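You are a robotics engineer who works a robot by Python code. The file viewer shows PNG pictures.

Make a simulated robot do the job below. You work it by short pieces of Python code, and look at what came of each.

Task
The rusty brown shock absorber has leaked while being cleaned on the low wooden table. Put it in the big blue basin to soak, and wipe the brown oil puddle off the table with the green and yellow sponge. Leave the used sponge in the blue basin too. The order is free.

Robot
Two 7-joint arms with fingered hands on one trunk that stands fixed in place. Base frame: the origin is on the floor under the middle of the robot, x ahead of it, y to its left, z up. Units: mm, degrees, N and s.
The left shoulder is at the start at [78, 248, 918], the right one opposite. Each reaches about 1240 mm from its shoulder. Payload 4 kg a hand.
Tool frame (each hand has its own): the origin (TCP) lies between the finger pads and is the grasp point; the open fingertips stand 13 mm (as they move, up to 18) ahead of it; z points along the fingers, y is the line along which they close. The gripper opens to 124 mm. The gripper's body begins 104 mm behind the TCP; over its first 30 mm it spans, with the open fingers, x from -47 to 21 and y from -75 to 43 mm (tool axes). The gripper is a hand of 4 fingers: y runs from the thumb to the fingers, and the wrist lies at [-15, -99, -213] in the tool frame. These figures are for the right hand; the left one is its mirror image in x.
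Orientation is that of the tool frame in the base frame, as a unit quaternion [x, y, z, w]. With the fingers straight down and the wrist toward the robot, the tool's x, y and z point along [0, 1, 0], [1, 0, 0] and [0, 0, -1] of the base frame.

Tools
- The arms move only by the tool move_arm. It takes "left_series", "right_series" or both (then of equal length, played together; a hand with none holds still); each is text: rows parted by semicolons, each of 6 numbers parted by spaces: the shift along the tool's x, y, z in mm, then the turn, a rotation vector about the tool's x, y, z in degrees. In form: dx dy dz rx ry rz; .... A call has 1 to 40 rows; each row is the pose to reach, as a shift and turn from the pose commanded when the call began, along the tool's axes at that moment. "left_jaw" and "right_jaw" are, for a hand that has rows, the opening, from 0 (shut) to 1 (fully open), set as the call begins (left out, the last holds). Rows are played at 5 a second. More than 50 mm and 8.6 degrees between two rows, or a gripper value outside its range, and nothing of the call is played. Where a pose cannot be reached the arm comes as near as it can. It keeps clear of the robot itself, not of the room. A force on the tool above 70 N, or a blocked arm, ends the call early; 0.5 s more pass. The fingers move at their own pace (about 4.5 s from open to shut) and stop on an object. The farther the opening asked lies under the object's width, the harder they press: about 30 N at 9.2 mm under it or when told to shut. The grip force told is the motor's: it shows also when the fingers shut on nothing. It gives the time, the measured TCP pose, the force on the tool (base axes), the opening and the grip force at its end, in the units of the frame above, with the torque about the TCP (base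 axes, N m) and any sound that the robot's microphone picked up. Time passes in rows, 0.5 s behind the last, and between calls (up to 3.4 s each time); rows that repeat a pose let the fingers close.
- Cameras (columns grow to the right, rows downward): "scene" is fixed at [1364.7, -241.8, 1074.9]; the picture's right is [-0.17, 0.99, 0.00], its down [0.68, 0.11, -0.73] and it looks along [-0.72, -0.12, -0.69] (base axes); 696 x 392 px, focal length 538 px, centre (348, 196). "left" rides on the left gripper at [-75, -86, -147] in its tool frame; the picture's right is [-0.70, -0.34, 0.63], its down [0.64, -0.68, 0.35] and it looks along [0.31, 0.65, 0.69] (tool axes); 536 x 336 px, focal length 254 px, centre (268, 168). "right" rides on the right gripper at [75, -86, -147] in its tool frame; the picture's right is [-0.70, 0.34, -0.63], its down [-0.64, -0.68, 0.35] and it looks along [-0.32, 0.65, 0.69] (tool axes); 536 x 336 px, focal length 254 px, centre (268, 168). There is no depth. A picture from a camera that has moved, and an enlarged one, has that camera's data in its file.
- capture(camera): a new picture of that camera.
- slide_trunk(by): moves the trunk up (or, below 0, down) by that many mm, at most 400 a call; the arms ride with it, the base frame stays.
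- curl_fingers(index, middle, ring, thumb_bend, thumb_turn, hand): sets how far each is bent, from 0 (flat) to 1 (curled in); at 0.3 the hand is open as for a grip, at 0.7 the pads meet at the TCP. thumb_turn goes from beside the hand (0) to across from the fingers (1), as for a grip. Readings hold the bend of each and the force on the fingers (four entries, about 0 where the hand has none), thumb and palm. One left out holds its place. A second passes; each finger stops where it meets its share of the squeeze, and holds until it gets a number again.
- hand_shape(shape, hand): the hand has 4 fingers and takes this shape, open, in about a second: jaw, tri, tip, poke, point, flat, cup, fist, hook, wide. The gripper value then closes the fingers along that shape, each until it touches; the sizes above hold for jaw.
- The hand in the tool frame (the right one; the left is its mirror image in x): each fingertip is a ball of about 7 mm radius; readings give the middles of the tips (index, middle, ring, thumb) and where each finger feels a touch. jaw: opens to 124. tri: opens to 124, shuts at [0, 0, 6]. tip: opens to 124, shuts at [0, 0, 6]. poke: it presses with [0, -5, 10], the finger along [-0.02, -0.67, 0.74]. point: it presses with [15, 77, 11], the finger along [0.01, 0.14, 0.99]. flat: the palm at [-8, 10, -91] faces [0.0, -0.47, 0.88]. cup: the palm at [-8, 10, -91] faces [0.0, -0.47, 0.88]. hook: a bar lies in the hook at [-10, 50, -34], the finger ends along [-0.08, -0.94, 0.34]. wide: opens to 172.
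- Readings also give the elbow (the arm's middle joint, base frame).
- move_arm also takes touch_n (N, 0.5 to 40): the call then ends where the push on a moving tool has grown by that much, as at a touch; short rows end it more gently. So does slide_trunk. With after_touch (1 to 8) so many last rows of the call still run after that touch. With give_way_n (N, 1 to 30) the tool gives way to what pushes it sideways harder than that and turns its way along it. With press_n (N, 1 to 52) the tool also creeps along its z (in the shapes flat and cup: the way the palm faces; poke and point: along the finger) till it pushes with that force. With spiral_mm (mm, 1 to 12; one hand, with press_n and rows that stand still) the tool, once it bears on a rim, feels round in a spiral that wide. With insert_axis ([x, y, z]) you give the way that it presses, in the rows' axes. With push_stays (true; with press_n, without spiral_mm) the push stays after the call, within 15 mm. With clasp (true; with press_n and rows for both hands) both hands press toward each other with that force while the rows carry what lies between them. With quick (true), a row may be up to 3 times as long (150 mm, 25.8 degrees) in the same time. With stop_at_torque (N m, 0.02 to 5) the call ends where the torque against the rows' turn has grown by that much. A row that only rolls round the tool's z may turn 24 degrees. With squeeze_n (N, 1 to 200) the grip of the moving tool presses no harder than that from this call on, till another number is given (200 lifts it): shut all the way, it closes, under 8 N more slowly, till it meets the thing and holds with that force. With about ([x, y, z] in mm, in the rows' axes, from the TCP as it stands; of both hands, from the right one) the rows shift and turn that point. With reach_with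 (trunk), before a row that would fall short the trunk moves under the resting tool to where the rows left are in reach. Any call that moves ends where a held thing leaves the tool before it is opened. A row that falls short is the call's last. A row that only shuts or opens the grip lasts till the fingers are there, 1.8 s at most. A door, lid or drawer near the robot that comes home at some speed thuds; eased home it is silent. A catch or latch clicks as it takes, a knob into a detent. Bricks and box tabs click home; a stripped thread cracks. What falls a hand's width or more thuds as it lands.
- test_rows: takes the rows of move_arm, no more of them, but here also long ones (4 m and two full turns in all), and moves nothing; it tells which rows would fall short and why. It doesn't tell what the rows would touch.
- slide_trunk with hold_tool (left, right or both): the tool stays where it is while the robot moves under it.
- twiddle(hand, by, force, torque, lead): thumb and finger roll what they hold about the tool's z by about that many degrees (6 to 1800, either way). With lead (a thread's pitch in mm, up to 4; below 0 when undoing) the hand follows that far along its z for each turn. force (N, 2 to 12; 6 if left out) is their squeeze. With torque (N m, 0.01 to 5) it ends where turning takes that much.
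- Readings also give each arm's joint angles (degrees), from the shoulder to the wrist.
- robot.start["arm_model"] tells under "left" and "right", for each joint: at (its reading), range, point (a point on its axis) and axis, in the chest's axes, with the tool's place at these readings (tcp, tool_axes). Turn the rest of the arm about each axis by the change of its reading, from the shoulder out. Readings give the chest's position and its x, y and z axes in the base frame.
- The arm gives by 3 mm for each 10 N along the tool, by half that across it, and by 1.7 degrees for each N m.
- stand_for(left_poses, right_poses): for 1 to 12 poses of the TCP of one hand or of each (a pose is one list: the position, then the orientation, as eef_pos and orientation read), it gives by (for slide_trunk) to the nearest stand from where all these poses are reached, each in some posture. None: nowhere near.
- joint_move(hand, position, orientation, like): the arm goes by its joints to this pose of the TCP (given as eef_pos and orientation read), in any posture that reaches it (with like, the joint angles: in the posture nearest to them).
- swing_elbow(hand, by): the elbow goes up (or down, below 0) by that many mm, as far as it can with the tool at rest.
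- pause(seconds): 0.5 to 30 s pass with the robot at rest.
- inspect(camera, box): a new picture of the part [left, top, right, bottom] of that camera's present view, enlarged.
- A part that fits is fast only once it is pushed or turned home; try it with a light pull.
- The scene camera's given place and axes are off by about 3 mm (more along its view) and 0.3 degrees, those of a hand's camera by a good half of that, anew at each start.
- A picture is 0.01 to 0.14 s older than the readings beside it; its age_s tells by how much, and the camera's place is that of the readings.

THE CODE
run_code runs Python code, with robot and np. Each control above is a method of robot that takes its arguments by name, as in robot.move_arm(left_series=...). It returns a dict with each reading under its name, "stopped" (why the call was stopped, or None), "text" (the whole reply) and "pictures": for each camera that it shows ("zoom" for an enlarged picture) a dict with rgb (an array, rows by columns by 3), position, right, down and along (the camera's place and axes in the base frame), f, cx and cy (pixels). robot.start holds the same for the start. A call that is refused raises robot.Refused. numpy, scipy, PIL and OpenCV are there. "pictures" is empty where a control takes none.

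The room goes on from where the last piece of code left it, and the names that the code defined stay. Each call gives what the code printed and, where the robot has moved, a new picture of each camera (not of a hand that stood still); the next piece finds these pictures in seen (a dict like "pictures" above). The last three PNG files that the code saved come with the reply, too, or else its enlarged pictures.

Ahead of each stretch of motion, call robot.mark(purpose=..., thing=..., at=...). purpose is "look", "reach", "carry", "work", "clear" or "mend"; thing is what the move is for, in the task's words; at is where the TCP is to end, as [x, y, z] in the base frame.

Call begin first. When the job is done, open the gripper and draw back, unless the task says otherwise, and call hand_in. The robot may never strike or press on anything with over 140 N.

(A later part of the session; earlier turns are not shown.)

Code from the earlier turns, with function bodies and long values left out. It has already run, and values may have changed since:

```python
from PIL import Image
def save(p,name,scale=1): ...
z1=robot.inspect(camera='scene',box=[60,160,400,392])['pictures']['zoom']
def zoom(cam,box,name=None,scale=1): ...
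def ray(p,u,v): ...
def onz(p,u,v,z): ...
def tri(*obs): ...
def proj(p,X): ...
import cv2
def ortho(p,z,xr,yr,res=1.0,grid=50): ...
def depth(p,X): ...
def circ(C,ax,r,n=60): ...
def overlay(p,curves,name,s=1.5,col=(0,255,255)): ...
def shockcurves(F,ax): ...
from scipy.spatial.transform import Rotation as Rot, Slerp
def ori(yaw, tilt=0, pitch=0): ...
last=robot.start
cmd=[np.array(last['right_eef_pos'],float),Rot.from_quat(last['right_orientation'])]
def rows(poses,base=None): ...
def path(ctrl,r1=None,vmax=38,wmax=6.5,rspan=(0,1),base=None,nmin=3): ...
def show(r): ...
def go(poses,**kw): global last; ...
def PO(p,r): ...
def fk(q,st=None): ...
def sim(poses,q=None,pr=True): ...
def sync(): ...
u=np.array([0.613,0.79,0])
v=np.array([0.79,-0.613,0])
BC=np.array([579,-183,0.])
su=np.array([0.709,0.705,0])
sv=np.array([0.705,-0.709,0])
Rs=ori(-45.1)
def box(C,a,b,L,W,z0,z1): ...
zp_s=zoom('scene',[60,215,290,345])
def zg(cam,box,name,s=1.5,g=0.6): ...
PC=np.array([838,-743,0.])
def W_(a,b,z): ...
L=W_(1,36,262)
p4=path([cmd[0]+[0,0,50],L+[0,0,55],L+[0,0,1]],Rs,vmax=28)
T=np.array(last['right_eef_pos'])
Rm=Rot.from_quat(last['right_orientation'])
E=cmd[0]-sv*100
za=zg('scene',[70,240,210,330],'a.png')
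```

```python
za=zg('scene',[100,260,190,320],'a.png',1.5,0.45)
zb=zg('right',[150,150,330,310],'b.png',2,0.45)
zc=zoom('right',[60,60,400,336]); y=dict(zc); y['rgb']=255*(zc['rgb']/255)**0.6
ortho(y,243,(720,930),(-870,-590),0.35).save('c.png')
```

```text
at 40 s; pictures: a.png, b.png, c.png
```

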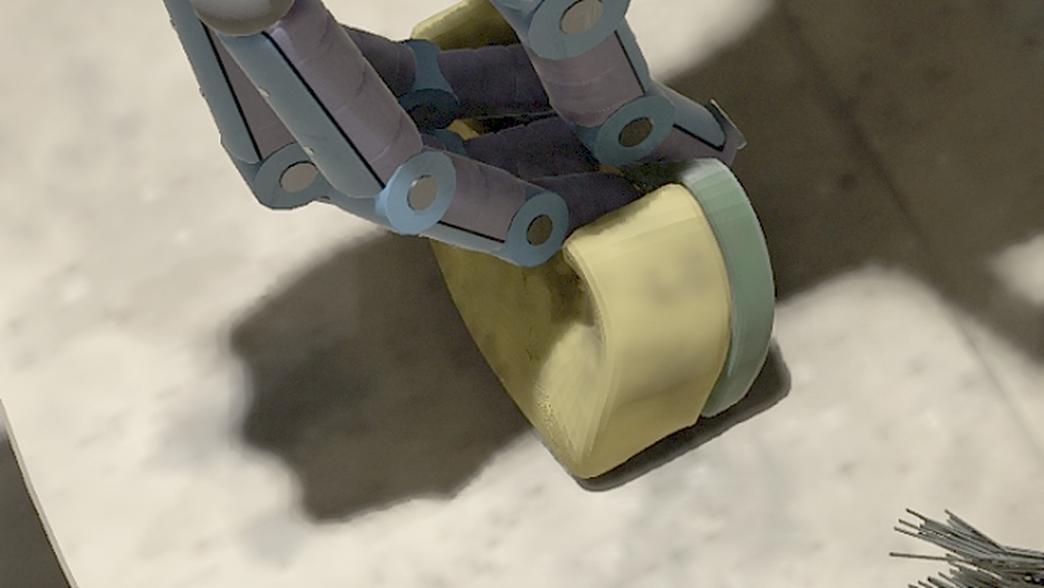

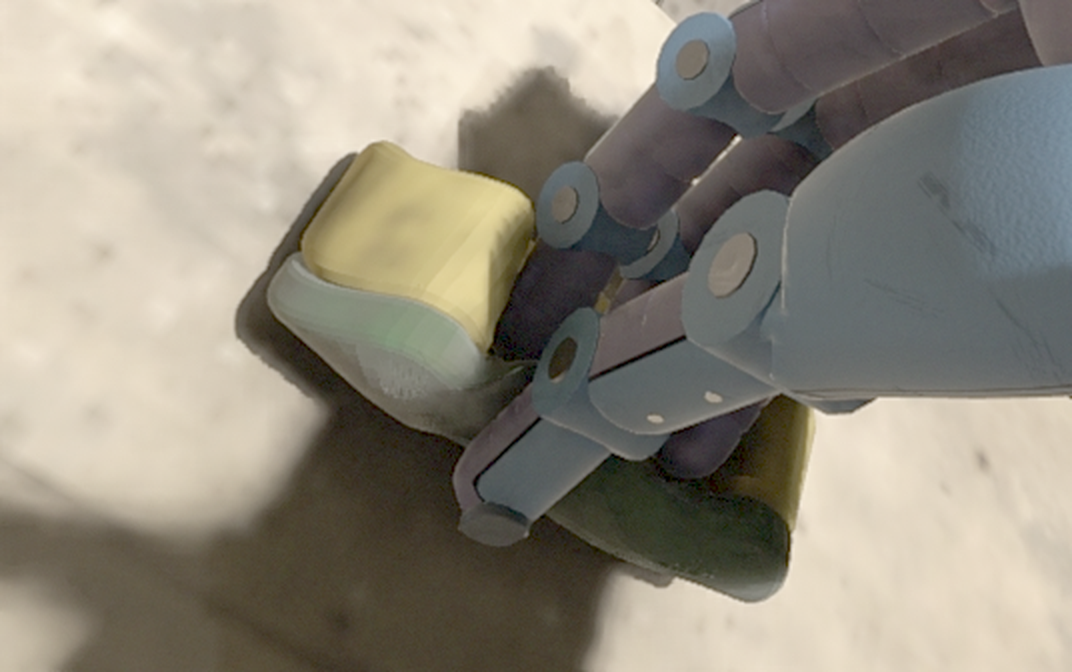

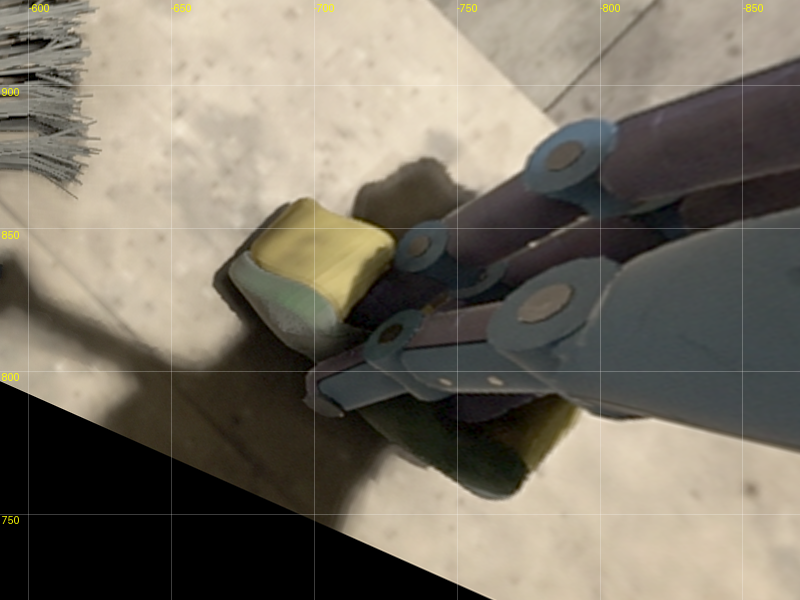

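```python
E=np.array([818.,-707.5,297.])
robot.mark(purpose='mend',thing='green and yellow sponge',at=[float(x) for x in E.round()])
r=go(path([E],Rs,vmax=6))
za=zg('scene',[90,245,200,320],'a.png',1.5,0.45)
zb=zg('right',[130,130,330,310],'b.png',2,0.45)
```

```text
time: 42.0
right_eef_pos: [819.4, -710.6, 297.2]
right_orientation: [0.925, 0.38, 0.002, 0.001]
right_ft_force: [1.0, -0.7, 4.8]
right_moment: [-0.14, -0.03, -0.01]
right_grip_width: 11.1
right_finger_force: 22.1
right_shape: jaw
right_bend: [0.72, 0.73, 0.73, 0.57, 1.0]
right_finger forces: [0.1, 0.1, 0.1, 0.0, 0.0, 0.0]
right_fingertips: [[8.7, -5.5, 2.7], [-9.2, -3.5, 3.6], [-25.5, -4.6, -3.8], [-2.3, -25.4, 8.2]]
right_joint angles: [41.0, 38.5, -8.3, 68.6, 13.6, -61.0, 45.0]
right_elbow: [262.0, -567.2, 550.8]
right joints allow a turn about the tool's z of: [100.0, -110.0]
trunk travel left (down, up): [-99.0, 379.0]
chest position: [45.6, -4.0, 928.9]
aim [ 818.  -707.5  297. ] rot err [-0.2  0.2  0.2]
at 42 s; pictures: scene, right, a.png, b.png
```

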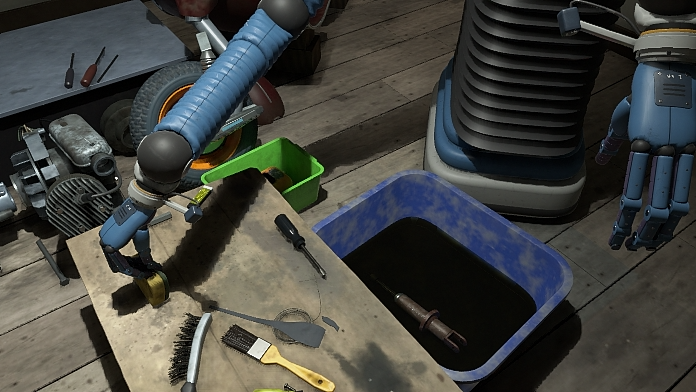

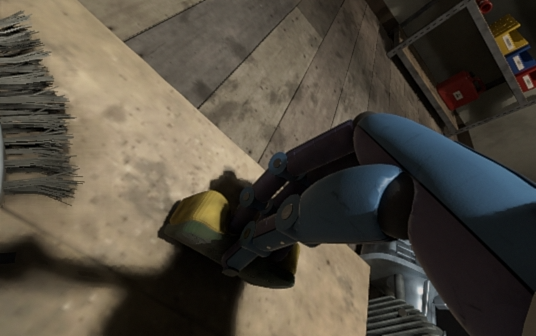

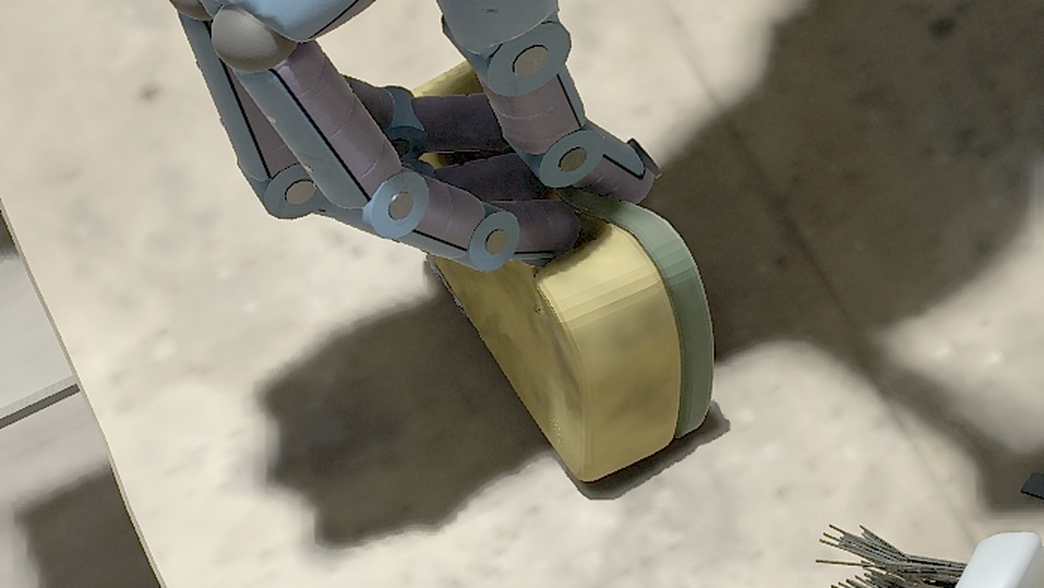

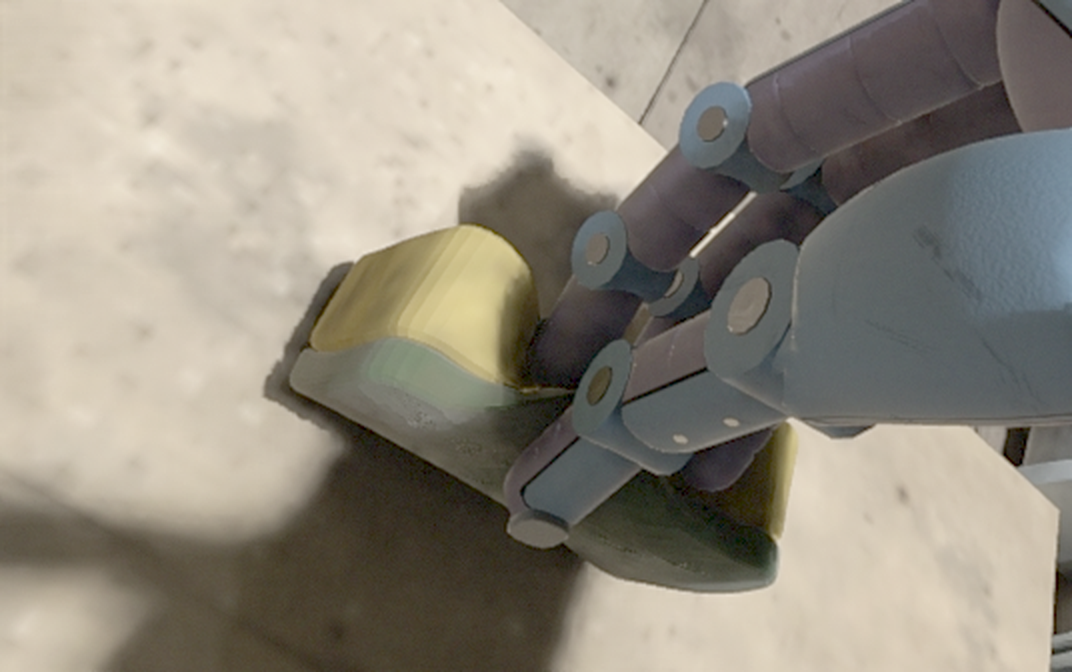

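```python
sync()
E=cmd[0]+[0,0,24]
robot.mark(purpose='mend',thing='green and yellow sponge',at=[float(x) for x in E.round()])
r=go([(cmd[0]+[0,0,z],Rs) for z in (6,13,18,21,23,24)],right_jaw=0.58)
za=zg('scene',[90,245,200,320],'a.png',1.5,0.45)
zb=zg('right',[130,130,330,310],'b.png',2,0.45)
```

```text
time: 43.7
right_eef_pos: [819.1, -709.8, 319.8]
right_orientation: [0.925, 0.381, 0.001, -0.002]
right_ft_force: [-0.2, 0.7, -0.6]
right_moment: [0.0, 0.0, -0.02]
right_grip_width: 71.2
right_finger_force: 0.0
right_shape: jaw
right_bend: [0.47, 0.47, 0.47, 0.47, 1.0]
right_finger forces: [0.1, 0.0, 0.1, 0.1, 0.0, 0.1]
right_fingertips: [[8.1, 43.2, 5.4], [-8.9, 43.6, 5.2], [-25.4, 43.9, 0.0], [-0.2, -43.0, 4.3]]
right_joint angles: [40.8, 39.4, -7.6, 71.2, 14.4, -63.6, 44.7]
right_elbow: [259.0, -573.9, 555.6]
right joints allow a turn about the tool's z of: [110.0, -120.0]
trunk travel left (down, up): [-99.0, 379.0]
chest position: [45.9, -4.3, 928.8]
aim [ 819.4 -710.6  321.2] rot err [0.2 0.2 0.1]
at 44 s; pictures: scene, right, a.png, b.png
```

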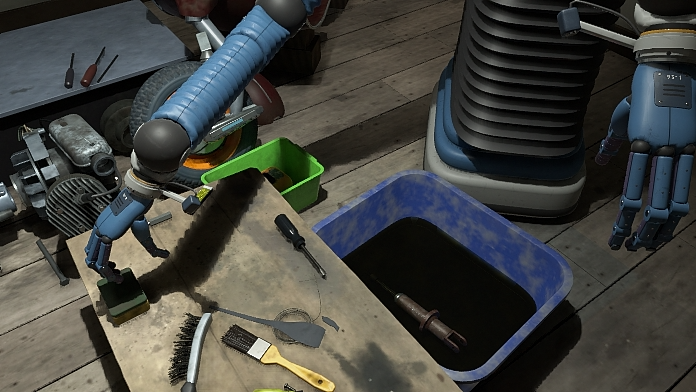

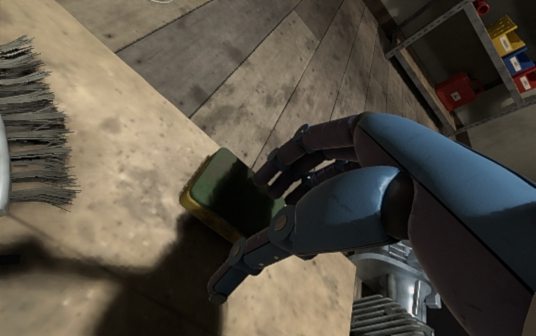

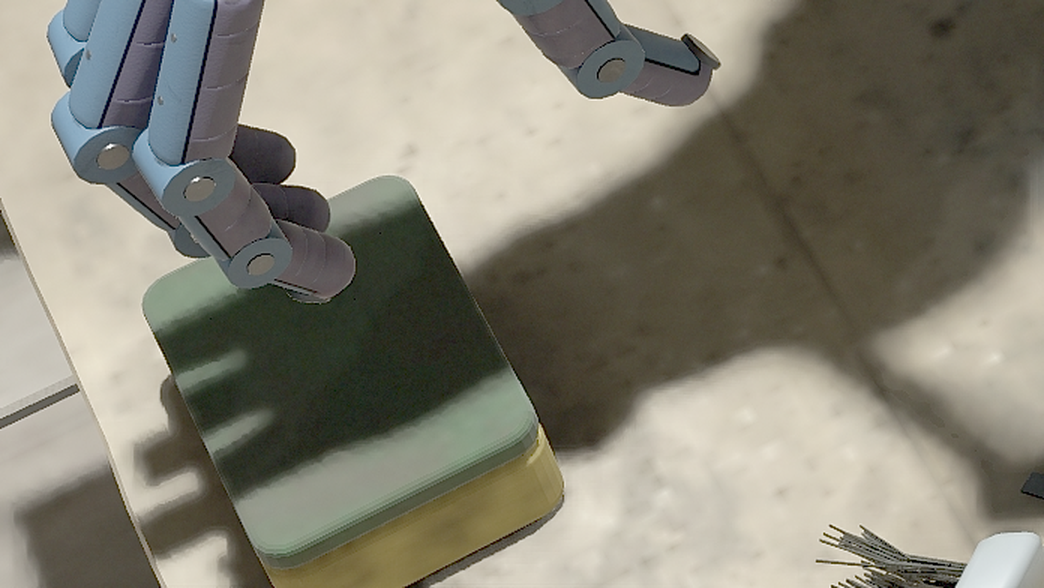

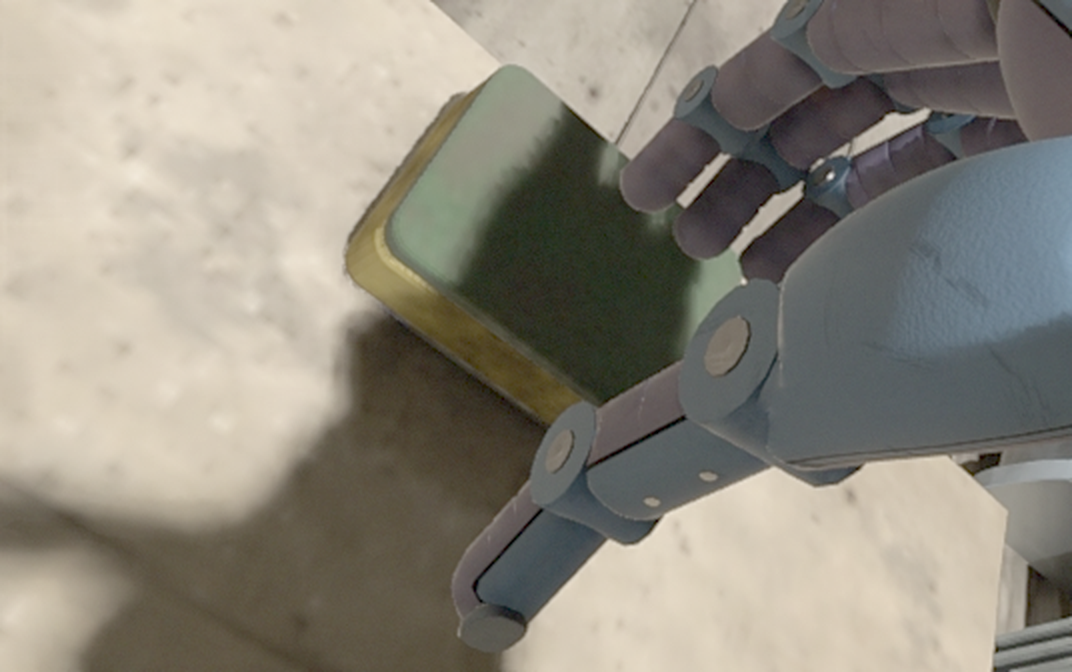

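```python
cs=[onz(za,a/1.5,b/1.5,275) for a,b in [(405,168),(135,290),(265,565),(545,435)]]
print(np.round(cs,1)); C=np.mean(cs,0)
a=(cs[3]-cs[0]+cs[2]-cs[1]); ang=np.degrees(np.arctan2(a[1],a[0])); print(C,ang,np.linalg.norm(a)/2,np.linalg.norm(cs[1]-cs[0]))
print(tri((za,265/1.5,565/1.5),(zb,511/2,58/2)),tri((za,545/1.5,435/1.5),(zb,386/2,238/2)))
SC=C*[1,1,0]+[0.5,4,0]
s1=np.array([np.cos(np.radians(ang)),np.sin(np.radians(ang)),0]);s2=np.array([s1[1],-s1[0],0])
y=dict(zb); y['rgb']=255*(zb['rgb']/255)**0.6
overlay(y,box(SC,s1,s2,93,63,243,275),'a.png',2)
print((SC-PC)@su,(SC-PC)@sv)
```

```text
[[ 790.2 -759.3  275. ]
 [ 835.4 -805.3  275. ]
 [ 901.6 -738.3  275. ]
 [ 858.2 -691.9  275. ]]
[ 846.35611678 -748.73258225  275.        ] 45.065883339118955 94.94403912187627 64.48622644996897
(array([ 901. , -737.6,  272.7]), [1.8, 1.8]) (array([ 856.1, -693. ,  271.3]), [0.9, 0.9])
5.057516306543452 7.47196314310023
at 44 s; pictures: a.png
```

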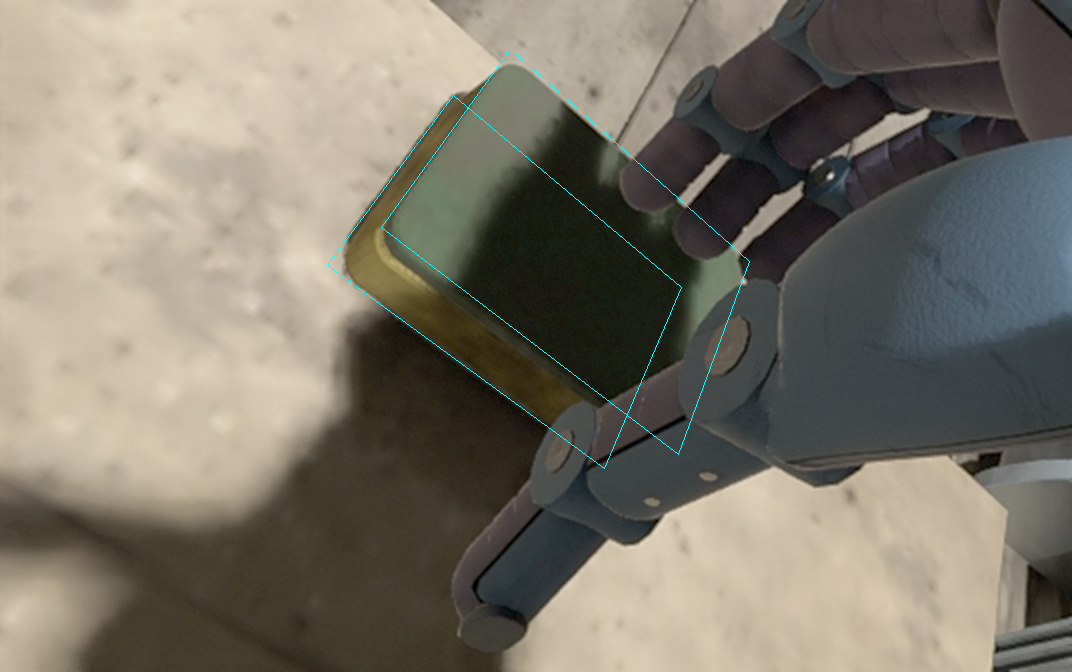

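```python
sync()
GS=SC+4*su+[0,0,261]
robot.mark(purpose='mend',thing='green and yellow sponge',at=[float(x) for x in GS.round()])
p5=path([GS+[0,0,57],GS+[0,0,30],GS],Rs,vmax=14)
print([p.round().tolist() for p,_ in p5])
r=go(p5,right_jaw=0.72)
if not r['stopped'] and np.linalg.norm(np.array(r['right_eef_pos'])-GS)<5 and np.linalg.norm(r['right_ft_force'])<3:
    r=go([(cmd[0],cmd[1])]*2,right_jaw=0.37,squeeze_n=10)
za=zg('scene',[70,255,190,335],'a.png',1.5,0.45)
zb=zg('right',[120,160,350,336],'b.png',2,0.45)
```

```text
[[821.0, -711.0, 320.0], [825.0, -716.0, 319.0], [833.0, -725.0, 318.0], [842.0, -734.0, 315.0], [849.0, -741.0, 308.0], [850.0, -742.0, 295.0], [850.0, -742.0, 282.0], [850.0, -742.0, 270.0], [850.0, -742.0, 263.0], [850.0, -742.0, 261.0]]
time: 46.0
right_eef_pos: [848.9, -742.4, 260.4]
right_orientation: [0.924, 0.381, 0.001, -0.002]
right_ft_force: [0.2, 0.2, 0.2]
right_moment: [0.03, -0.01, 0.0]
right_grip_width: 89.2
right_finger_force: 0.1
right_shape: jaw
right_bend: [0.42, 0.41, 0.41, 0.42, 0.99]
right_finger forces: [0.0, 0.0, 0.1, 0.0, 0.0, 0.0]
right_fingertips: [[7.7, 51.9, 4.3], [-9.3, 51.0, 5.1], [-25.1, 51.5, -1.2], [-0.2, -53.1, 5.9]]
right_joint angles: [47.5, 36.2, -9.5, 54.8, 13.5, -53.5, 40.6]
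right_elbow: [309.5, -548.3, 564.4]
right joints allow a turn about the tool's z of: [70.0, -80.0]
trunk travel left (down, up): [-99.0, 379.0]
chest position: [46.1, -4.3, 928.8]
aim [ 849.7 -741.9  261. ] rot err [0.2 0.2 0.1]
time: 47.9
right_eef_pos: [848.5, -742.9, 261.0]
right_orientation: [0.924, 0.381, 0.001, -0.002]
right_ft_force: [0.7, -0.6, 1.9]
right_mean force: [0.04, -0.2, 0.69]
right_moment: [-0.01, 0.02, 0.0]
right_grip_width: 47.6
right_finger_force: 8.7
right_shape: jaw
right_bend: [0.58, 0.57, 0.57, 0.53, 1.0]
right_finger forces: [0.0, 0.0, 0.0, 0.0, 0.1, 0.1]
right_fingertips: [[8.7, 27.4, 3.9], [-9.0, 27.7, 3.9], [-25.7, 26.5, 0.9], [0.6, -31.0, 7.9]]
right_joint angles: [47.5, 36.2, -9.5, 54.9, 13.5, -53.5, 40.6]
right_elbow: [308.1, -552.1, 562.9]
right joints allow a turn about the tool's z of: [70.0, -80.0]
trunk travel left (down, up): [-99.0, 379.0]
chest position: [46.0, -4.1, 928.9]
aim [ 849.7 -741.9  261. ] rot err [0.2 0.2 0.1]
at 48 s; pictures: scene, right, a.png, b.png
```

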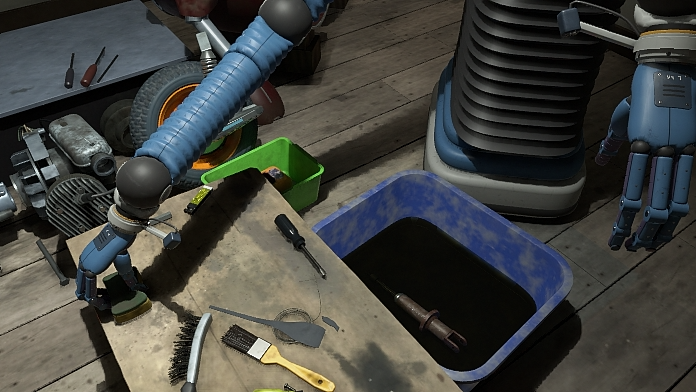

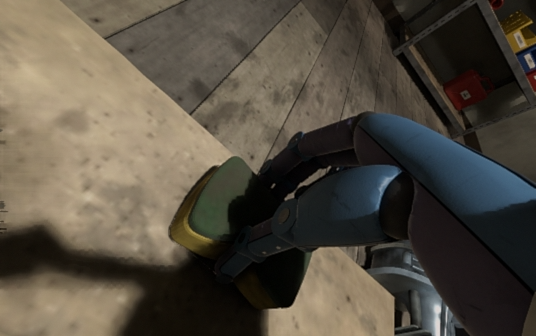

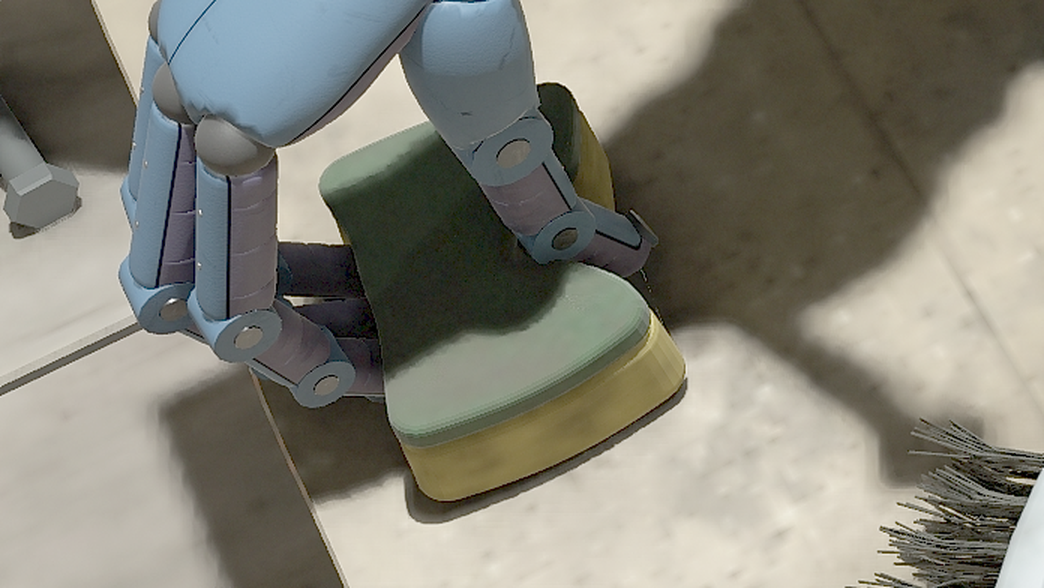

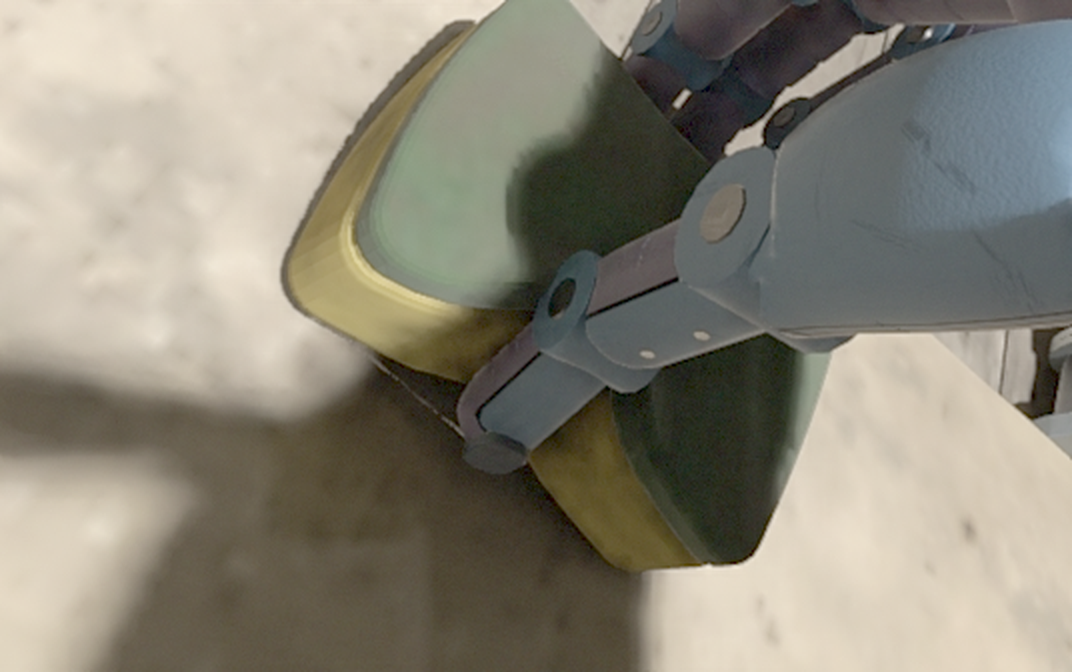

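```python
sync()
E=np.array([760.,-595.,345.])
robot.mark(purpose='carry',thing='used sponge',at=[float(x) for x in E.round()])
r=go(path([cmd[0]+[0,0,60],E],ori(-43),vmax=28))
za=zg('scene',[60,230,234,328],'a.png',1.5,0.8)
zb=zg('right',[120,60,420,336],'b.png',2,0.7)
```

```text
time: 50.6
right_eef_pos: [761.7, -593.8, 344.7]
right_orientation: [0.918, 0.396, 0.0, -0.001]
right_ft_force: [-0.2, -0.5, -0.3]
right_moment: [-0.04, 0.03, -0.01]
right_grip_width: 45.8
right_finger_force: 1.6
right_shape: jaw
right_bend: [0.56, 0.57, 0.59, 0.53, 1.0]
right_finger forces: [0.0, 0.1, 0.0, 0.0, 0.0, 0.0]
right_fingertips: [[8.2, 28.0, 4.8], [-8.8, 27.6, 4.4], [-25.7, 23.7, 1.1], [0.4, -34.5, 6.0]]
right_joint angles: [31.5, 38.8, -7.6, 91.5, 11.1, -74.3, 52.3]
right_elbow: [196.6, -571.0, 525.9]
right joints allow a turn about the tool's z of: [180.0, -220.0]
trunk travel left (down, up): [-99.0, 379.0]
chest position: [45.8, -4.0, 928.4]
aim [ 760. -595.  345.] rot err [0.1 0.  0.3]
at 51 s; pictures: scene, right, a.png, b.png
```

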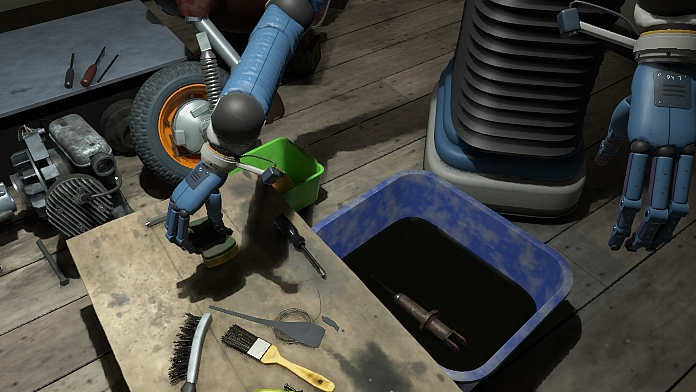

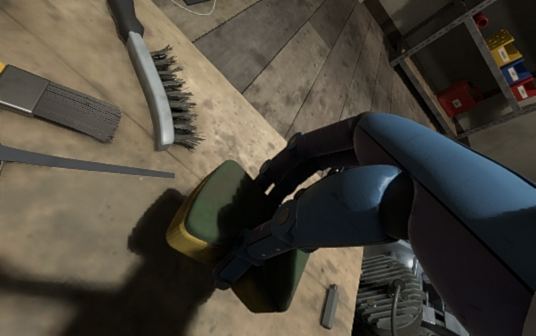

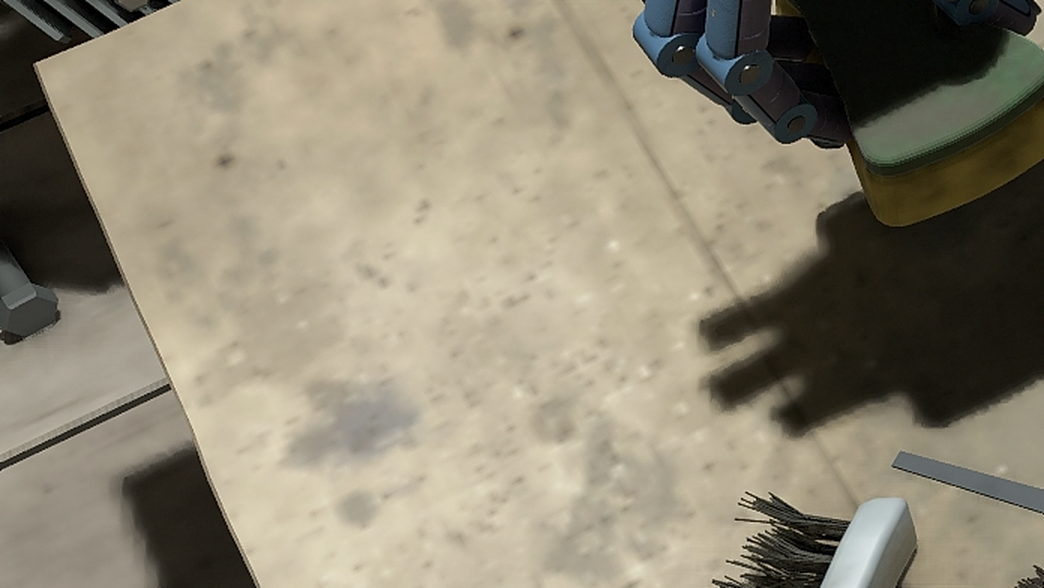

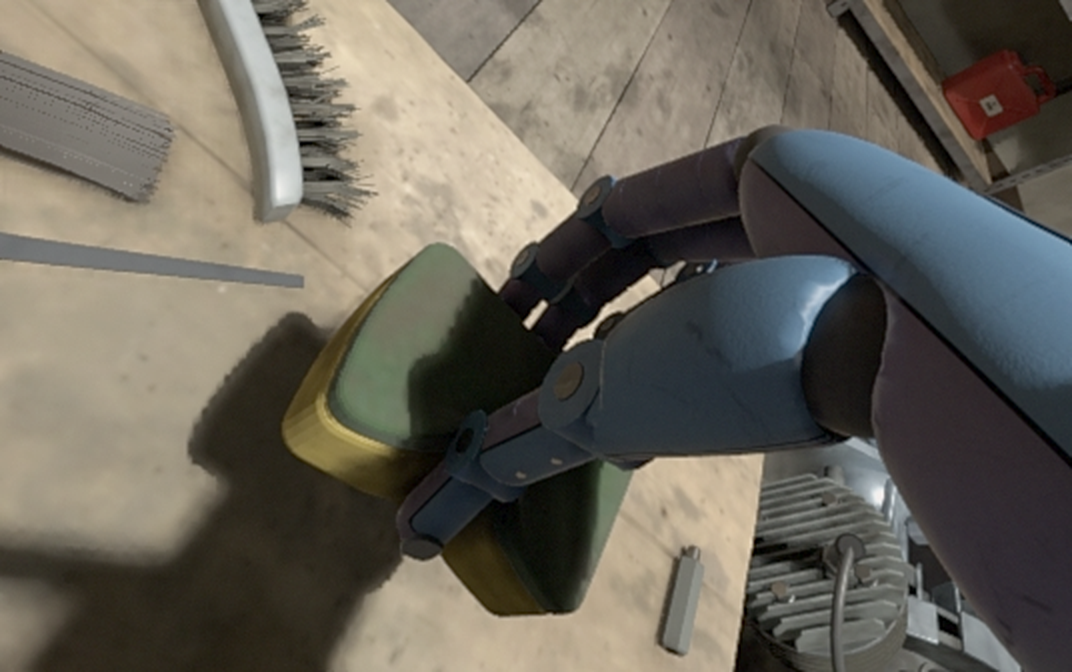

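```python
za=zg('scene',[80,262,196,327],'a.png',1.5,1.0)
zq=zoom('scene',[60,215,290,345])
ims=[ortho(p,243,(720,930),(-850,-600),0.4,0) for p in (zp_s,zq)]
A,B_=[np.asarray(m).astype(float) for m in ims]
rb=cv2.GaussianBlur(B_[...,0],(0,0),2)/(cv2.GaussianBlur(B_[...,2],(0,0),2)+1)
m=np.clip((rb-np.median(rb))*600+128,0,255)
Image.fromarray(np.hstack([A,B_,np.stack([m]*3,-1)]).astype(np.uint8)).save('b.png')
zb=zg('scene',[300,160,600,392],'c.png',1.5,0.5)
```

```text
at 51 s; pictures: a.png, b.png, c.png
```

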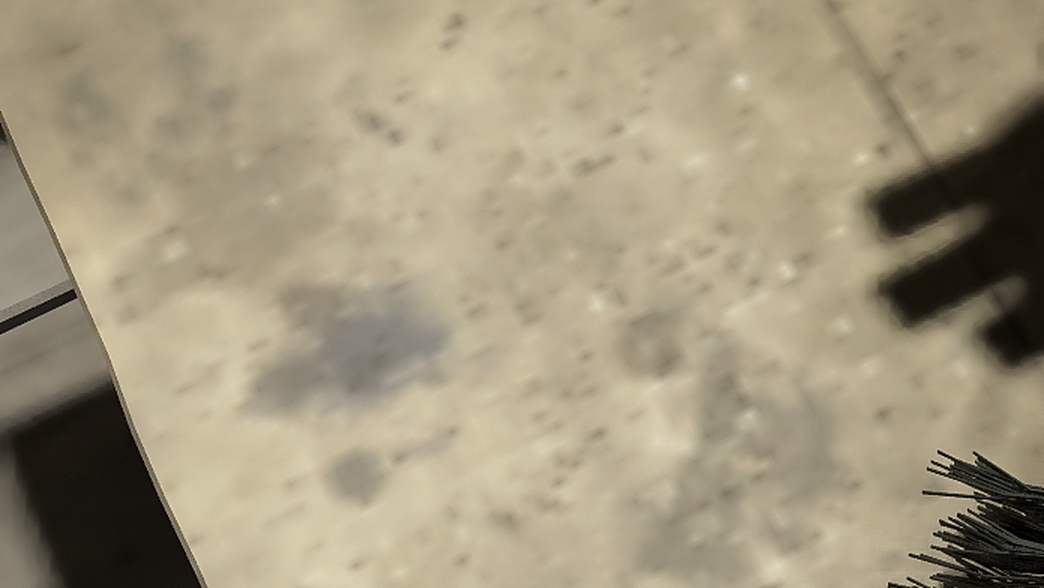

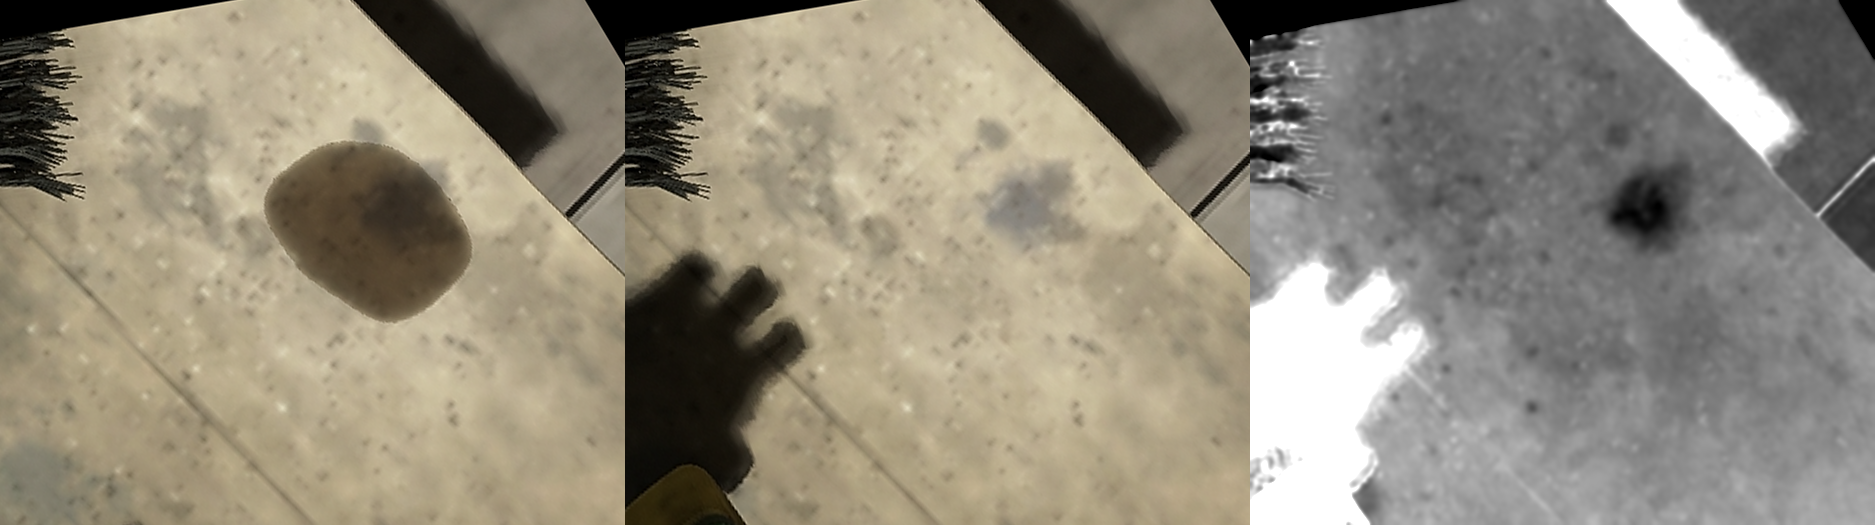

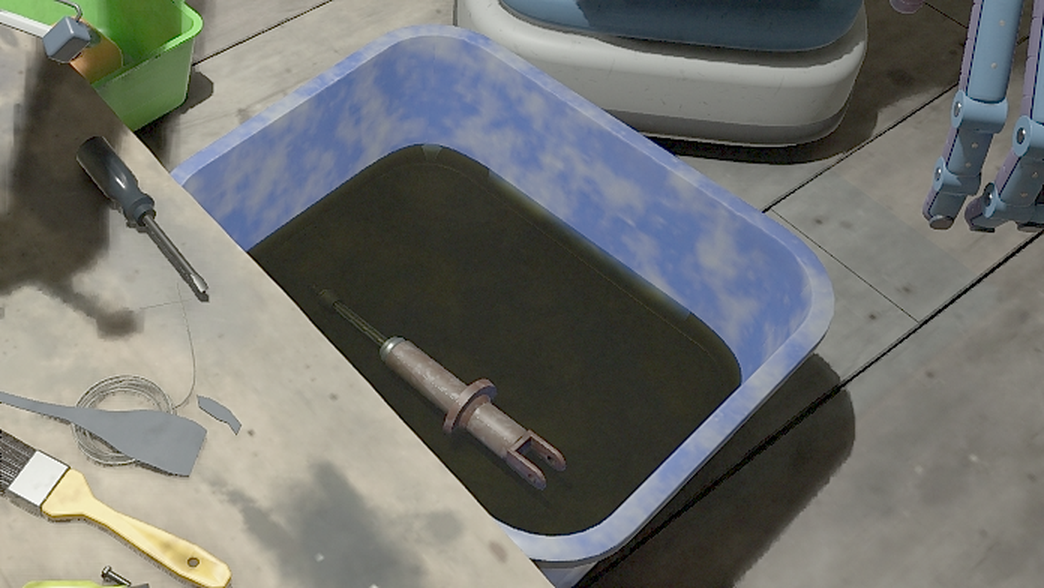

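```python
sync()
xy=BC+u*-80+v*-42
Rb2=ori(-38)
p6=path([[665,-410,368],xy+[0,0,345],xy+[0,0,190],xy+[0,0,31]],Rb2,vmax=34,rspan=(0,0.55))
print(len(p6),xy)
sim(p6[::3]+p6[-1:])
t=robot.test_rows(right_series=rows(p6))['text'];print(t)
if t.startswith('every'):
    robot.mark(purpose='carry',thing='used sponge',at=[float(x) for x in p6[-1][0].round()])
    r=go(p6)
```

```text
31 [ 496.78  -220.454    0.   ]
[ 761. -592.  345.] elbow [ 199. -569.  524.] wrist [ 678. -536.  558.] [ 32.  39.  -8.  91.  11. -74.  52.]
[ 747. -567.  348.] elbow [ 188. -565.  518.] wrist [ 664. -511.  561.] [ 30.  38.  -8.  94.  10. -76.  54.]
[ 717. -512.  354.] elbow [ 166. -556.  505.] wrist [ 633. -457.  567.] [ 27.  37.  -9. 102.   7. -80.  57.]
[ 668. -432.  359.] elbow [ 137. -537.  486.] wrist [ 583. -378.  573.] [ 22.  34. -12. 112.   3. -86.  60.]
[ 610. -350.  359.] elbow [ 105. -512.  468.] wrist [ 524. -299.  573.] [ 18.  32. -16. 120.  -3. -91.  63.]
[ 546. -275.  347.] elbow [  66. -483.  452.] wrist [ 458. -226.  561.] [ 14.  28. -22. 126. -11. -94.  67.]
[ 498. -222.  286.] elbow [  24. -454.  441.] wrist [ 411. -173.  499.] [  9.  25. -29. 123. -19. -90.  72.]
[ 497. -220.  186.] elbow [  14. -442.  438.] wrist [ 409. -171.  399.] [  8.  24. -30. 112. -22. -80.  77.]
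[ 497. -220.  100.] elbow [  18. -425.  431.] wrist [ 409. -171.  313.] [  9.  22. -32. 101. -25. -71.  81.]
[ 497. -220.   48.] elbow [  26. -411.  425.] wrist [ 409. -171.  262.] [ 10.  20. -32.  94. -27. -66.  84.]
[ 497. -220.   31.] elbow [  29. -406.  423.] wrist [ 409. -171.  244.] [ 10.  20. -33.  91. -27. -65.  85.]
[ 497. -220.   31.] elbow [  29. -406.  423.] wrist [ 409. -171.  244.] [ 10.  20. -33.  91. -27. -65.  85.]
every row is in reach
right fingertips at the last pose, as now bent (base frame): [[524.0, -230.0, 27.0], [513.0, -243.0, 27.0], [500.0, -254.0, 31.0], [469.0, -197.0, 26.0]]
time: 57.8
right_eef_pos: [497.3, -219.3, 31.5]
right_orientation: [0.899, 0.438, 0.001, -0.003]
right_ft_force: [-1.0, -0.1, -0.3]
right_moment: [-0.02, 0.02, -0.02]
right_grip_width: 46.4
right_finger_force: 1.4
right_shape: jaw
right_bend: [0.56, 0.57, 0.6, 0.53, 1.0]
right_finger forces: [0.0, 0.1, 0.0, 0.0, 0.0, 0.0]
right_fingertips: [[8.2, 28.0, 4.8], [-8.8, 27.6, 4.4], [-26.0, 23.8, 1.1], [0.0, -35.3, 6.2]]
right_joint angles: [10.2, 20.0, -32.7, 91.6, -26.9, -64.8, 85.5]
right_elbow: [30.3, -409.6, 422.7]
right joints allow a turn about the tool's z of: [50.0, -360.0]
trunk travel left (down, up): [-99.0, 379.0]
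chest position: [44.5, -1.5, 929.0]
aim [ 496.8 -220.5   31. ] rot err [0.3 0.3 0. ]
at 58 s; pictures: scene, right
```

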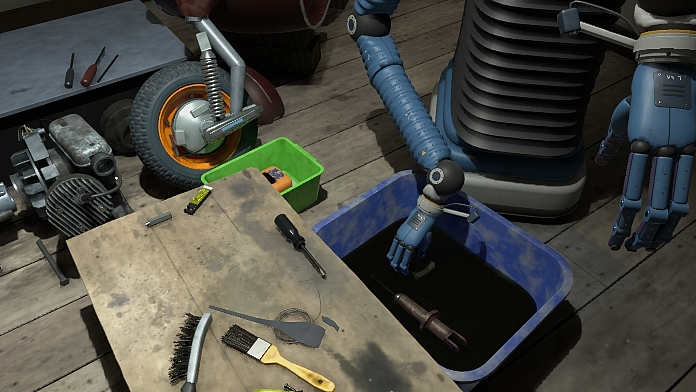

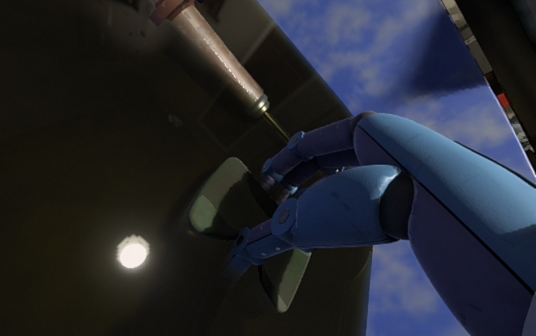

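```python
sync()
E=np.array([505.,-270.,370.])
robot.mark(purpose='clear',thing='used sponge',at=[float(x) for x in E])
r=go([(cmd[0]+[0,0,-2],cmd[1])]*5,right_jaw=0.72)
if r['right_grip_width']>80:
    r=go(path([cmd[0]+[0,0,220],E],vmax=36),right_jaw=0.85)
za=zg('scene',[300,160,600,392],'a.png',1.5,0.55)
zf=zoom('scene',[60,160,400,392])
Image.fromarray(np.hstack([z1['rgb'],zf['rgb']]).astype(np.uint8)).save('b.png')
```

```text
time: 58.9
right_eef_pos: [498.4, -219.3, 30.3]
right_orientation: [0.899, 0.438, 0.0, -0.003]
right_ft_force: [-0.5, 0.4, 0.5]
right_mean force: [-0.11, 0.26, -0.01]
right_moment: [-0.02, -0.02, -0.02]
right_grip_width: 89.3
right_finger_force: 0.1
right_shape: jaw
right_bend: [0.41, 0.41, 0.41, 0.42, 0.99]
right_finger forces: [0.0, 0.0, 0.0, 0.0, 0.1, 0.0]
right_fingertips: [[8.4, 51.8, 6.0], [-8.9, 51.7, 5.5], [-25.8, 52.4, 0.2], [0.1, -53.7, 5.7]]
right_joint angles: [10.2, 19.9, -32.7, 91.3, -27.1, -64.5, 85.6]
right_elbow: [26.2, -405.8, 423.7]
right joints allow a turn about the tool's z of: [50.0, -360.0]
trunk travel left (down, up): [-99.0, 379.0]
chest position: [44.5, -1.5, 929.0]
aim [ 497.3 -219.3   29.5] rot err [0.3 0.2 0. ]
time: 62.0
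right_eef_pos: [505.8, -270.9, 370.5]
right_orientation: [0.899, 0.438, 0.001, -0.003]
right_ft_force: [0.8, 0.3, 0.7]
right_moment: [0.01, 0.0, -0.01]
right_grip_width: 104.9
right_finger_force: 0.1
right_shape: jaw
right_bend: [0.36, 0.36, 0.36, 0.36, 0.98]
right_finger forces: [0.0, 0.1, 0.1, 0.0, 0.1, 0.0]
right_fingertips: [[7.9, 59.3, 4.6], [-8.8, 59.1, 4.9], [-26.5, 59.7, -0.1], [0.0, -61.2, 3.5]]
right_joint angles: [10.6, 29.7, -22.4, 132.3, -11.2, -97.1, 67.5]
right_elbow: [38.2, -494.5, 460.7]
right joints allow a turn about the tool's z of: [40.0, -290.0]
trunk travel left (down, up): [-99.0, 379.0]
chest position: [44.7, -2.0, 928.5]
aim [ 505. -270.  370.] rot err [0.3 0.3 0. ]
at 62 s; pictures: scene, right, a.png, b.png
```

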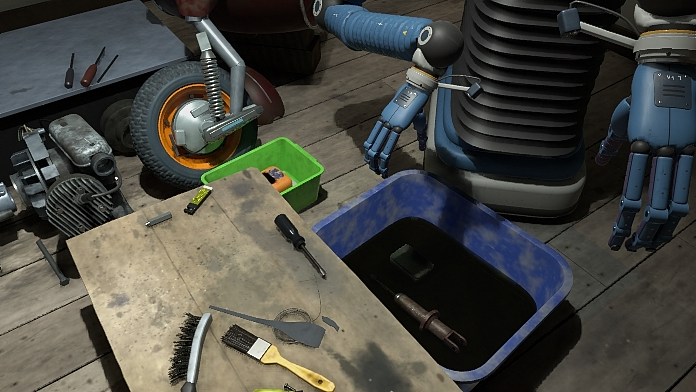

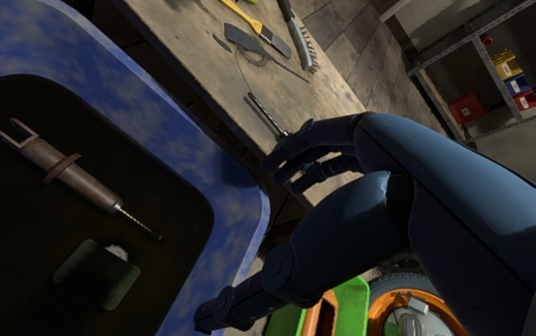

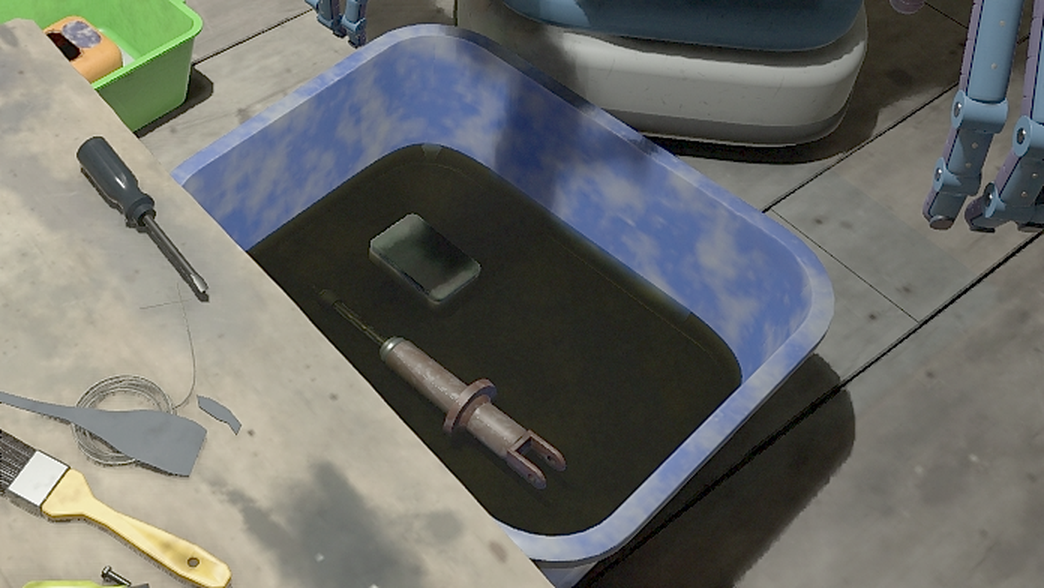

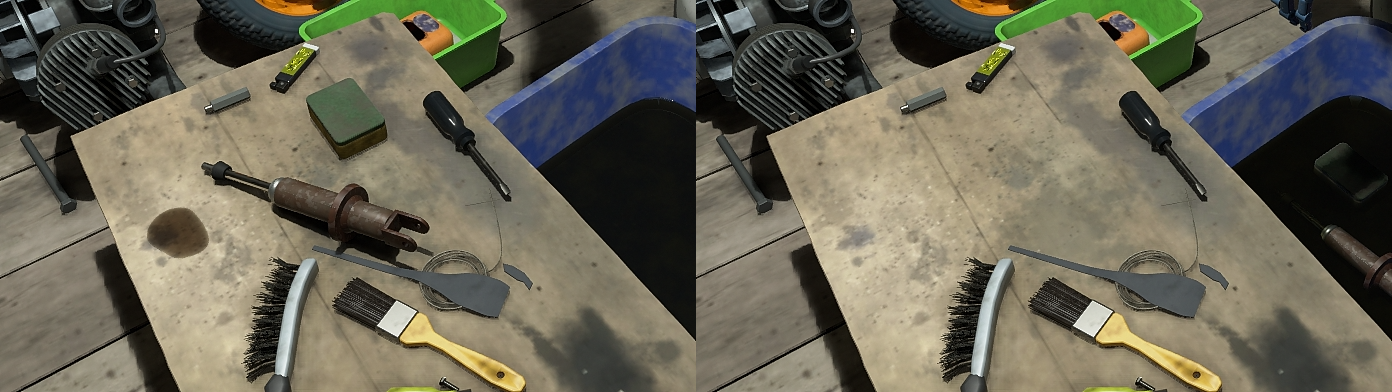

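Request:
hand_in()

```text
Handed in.
```

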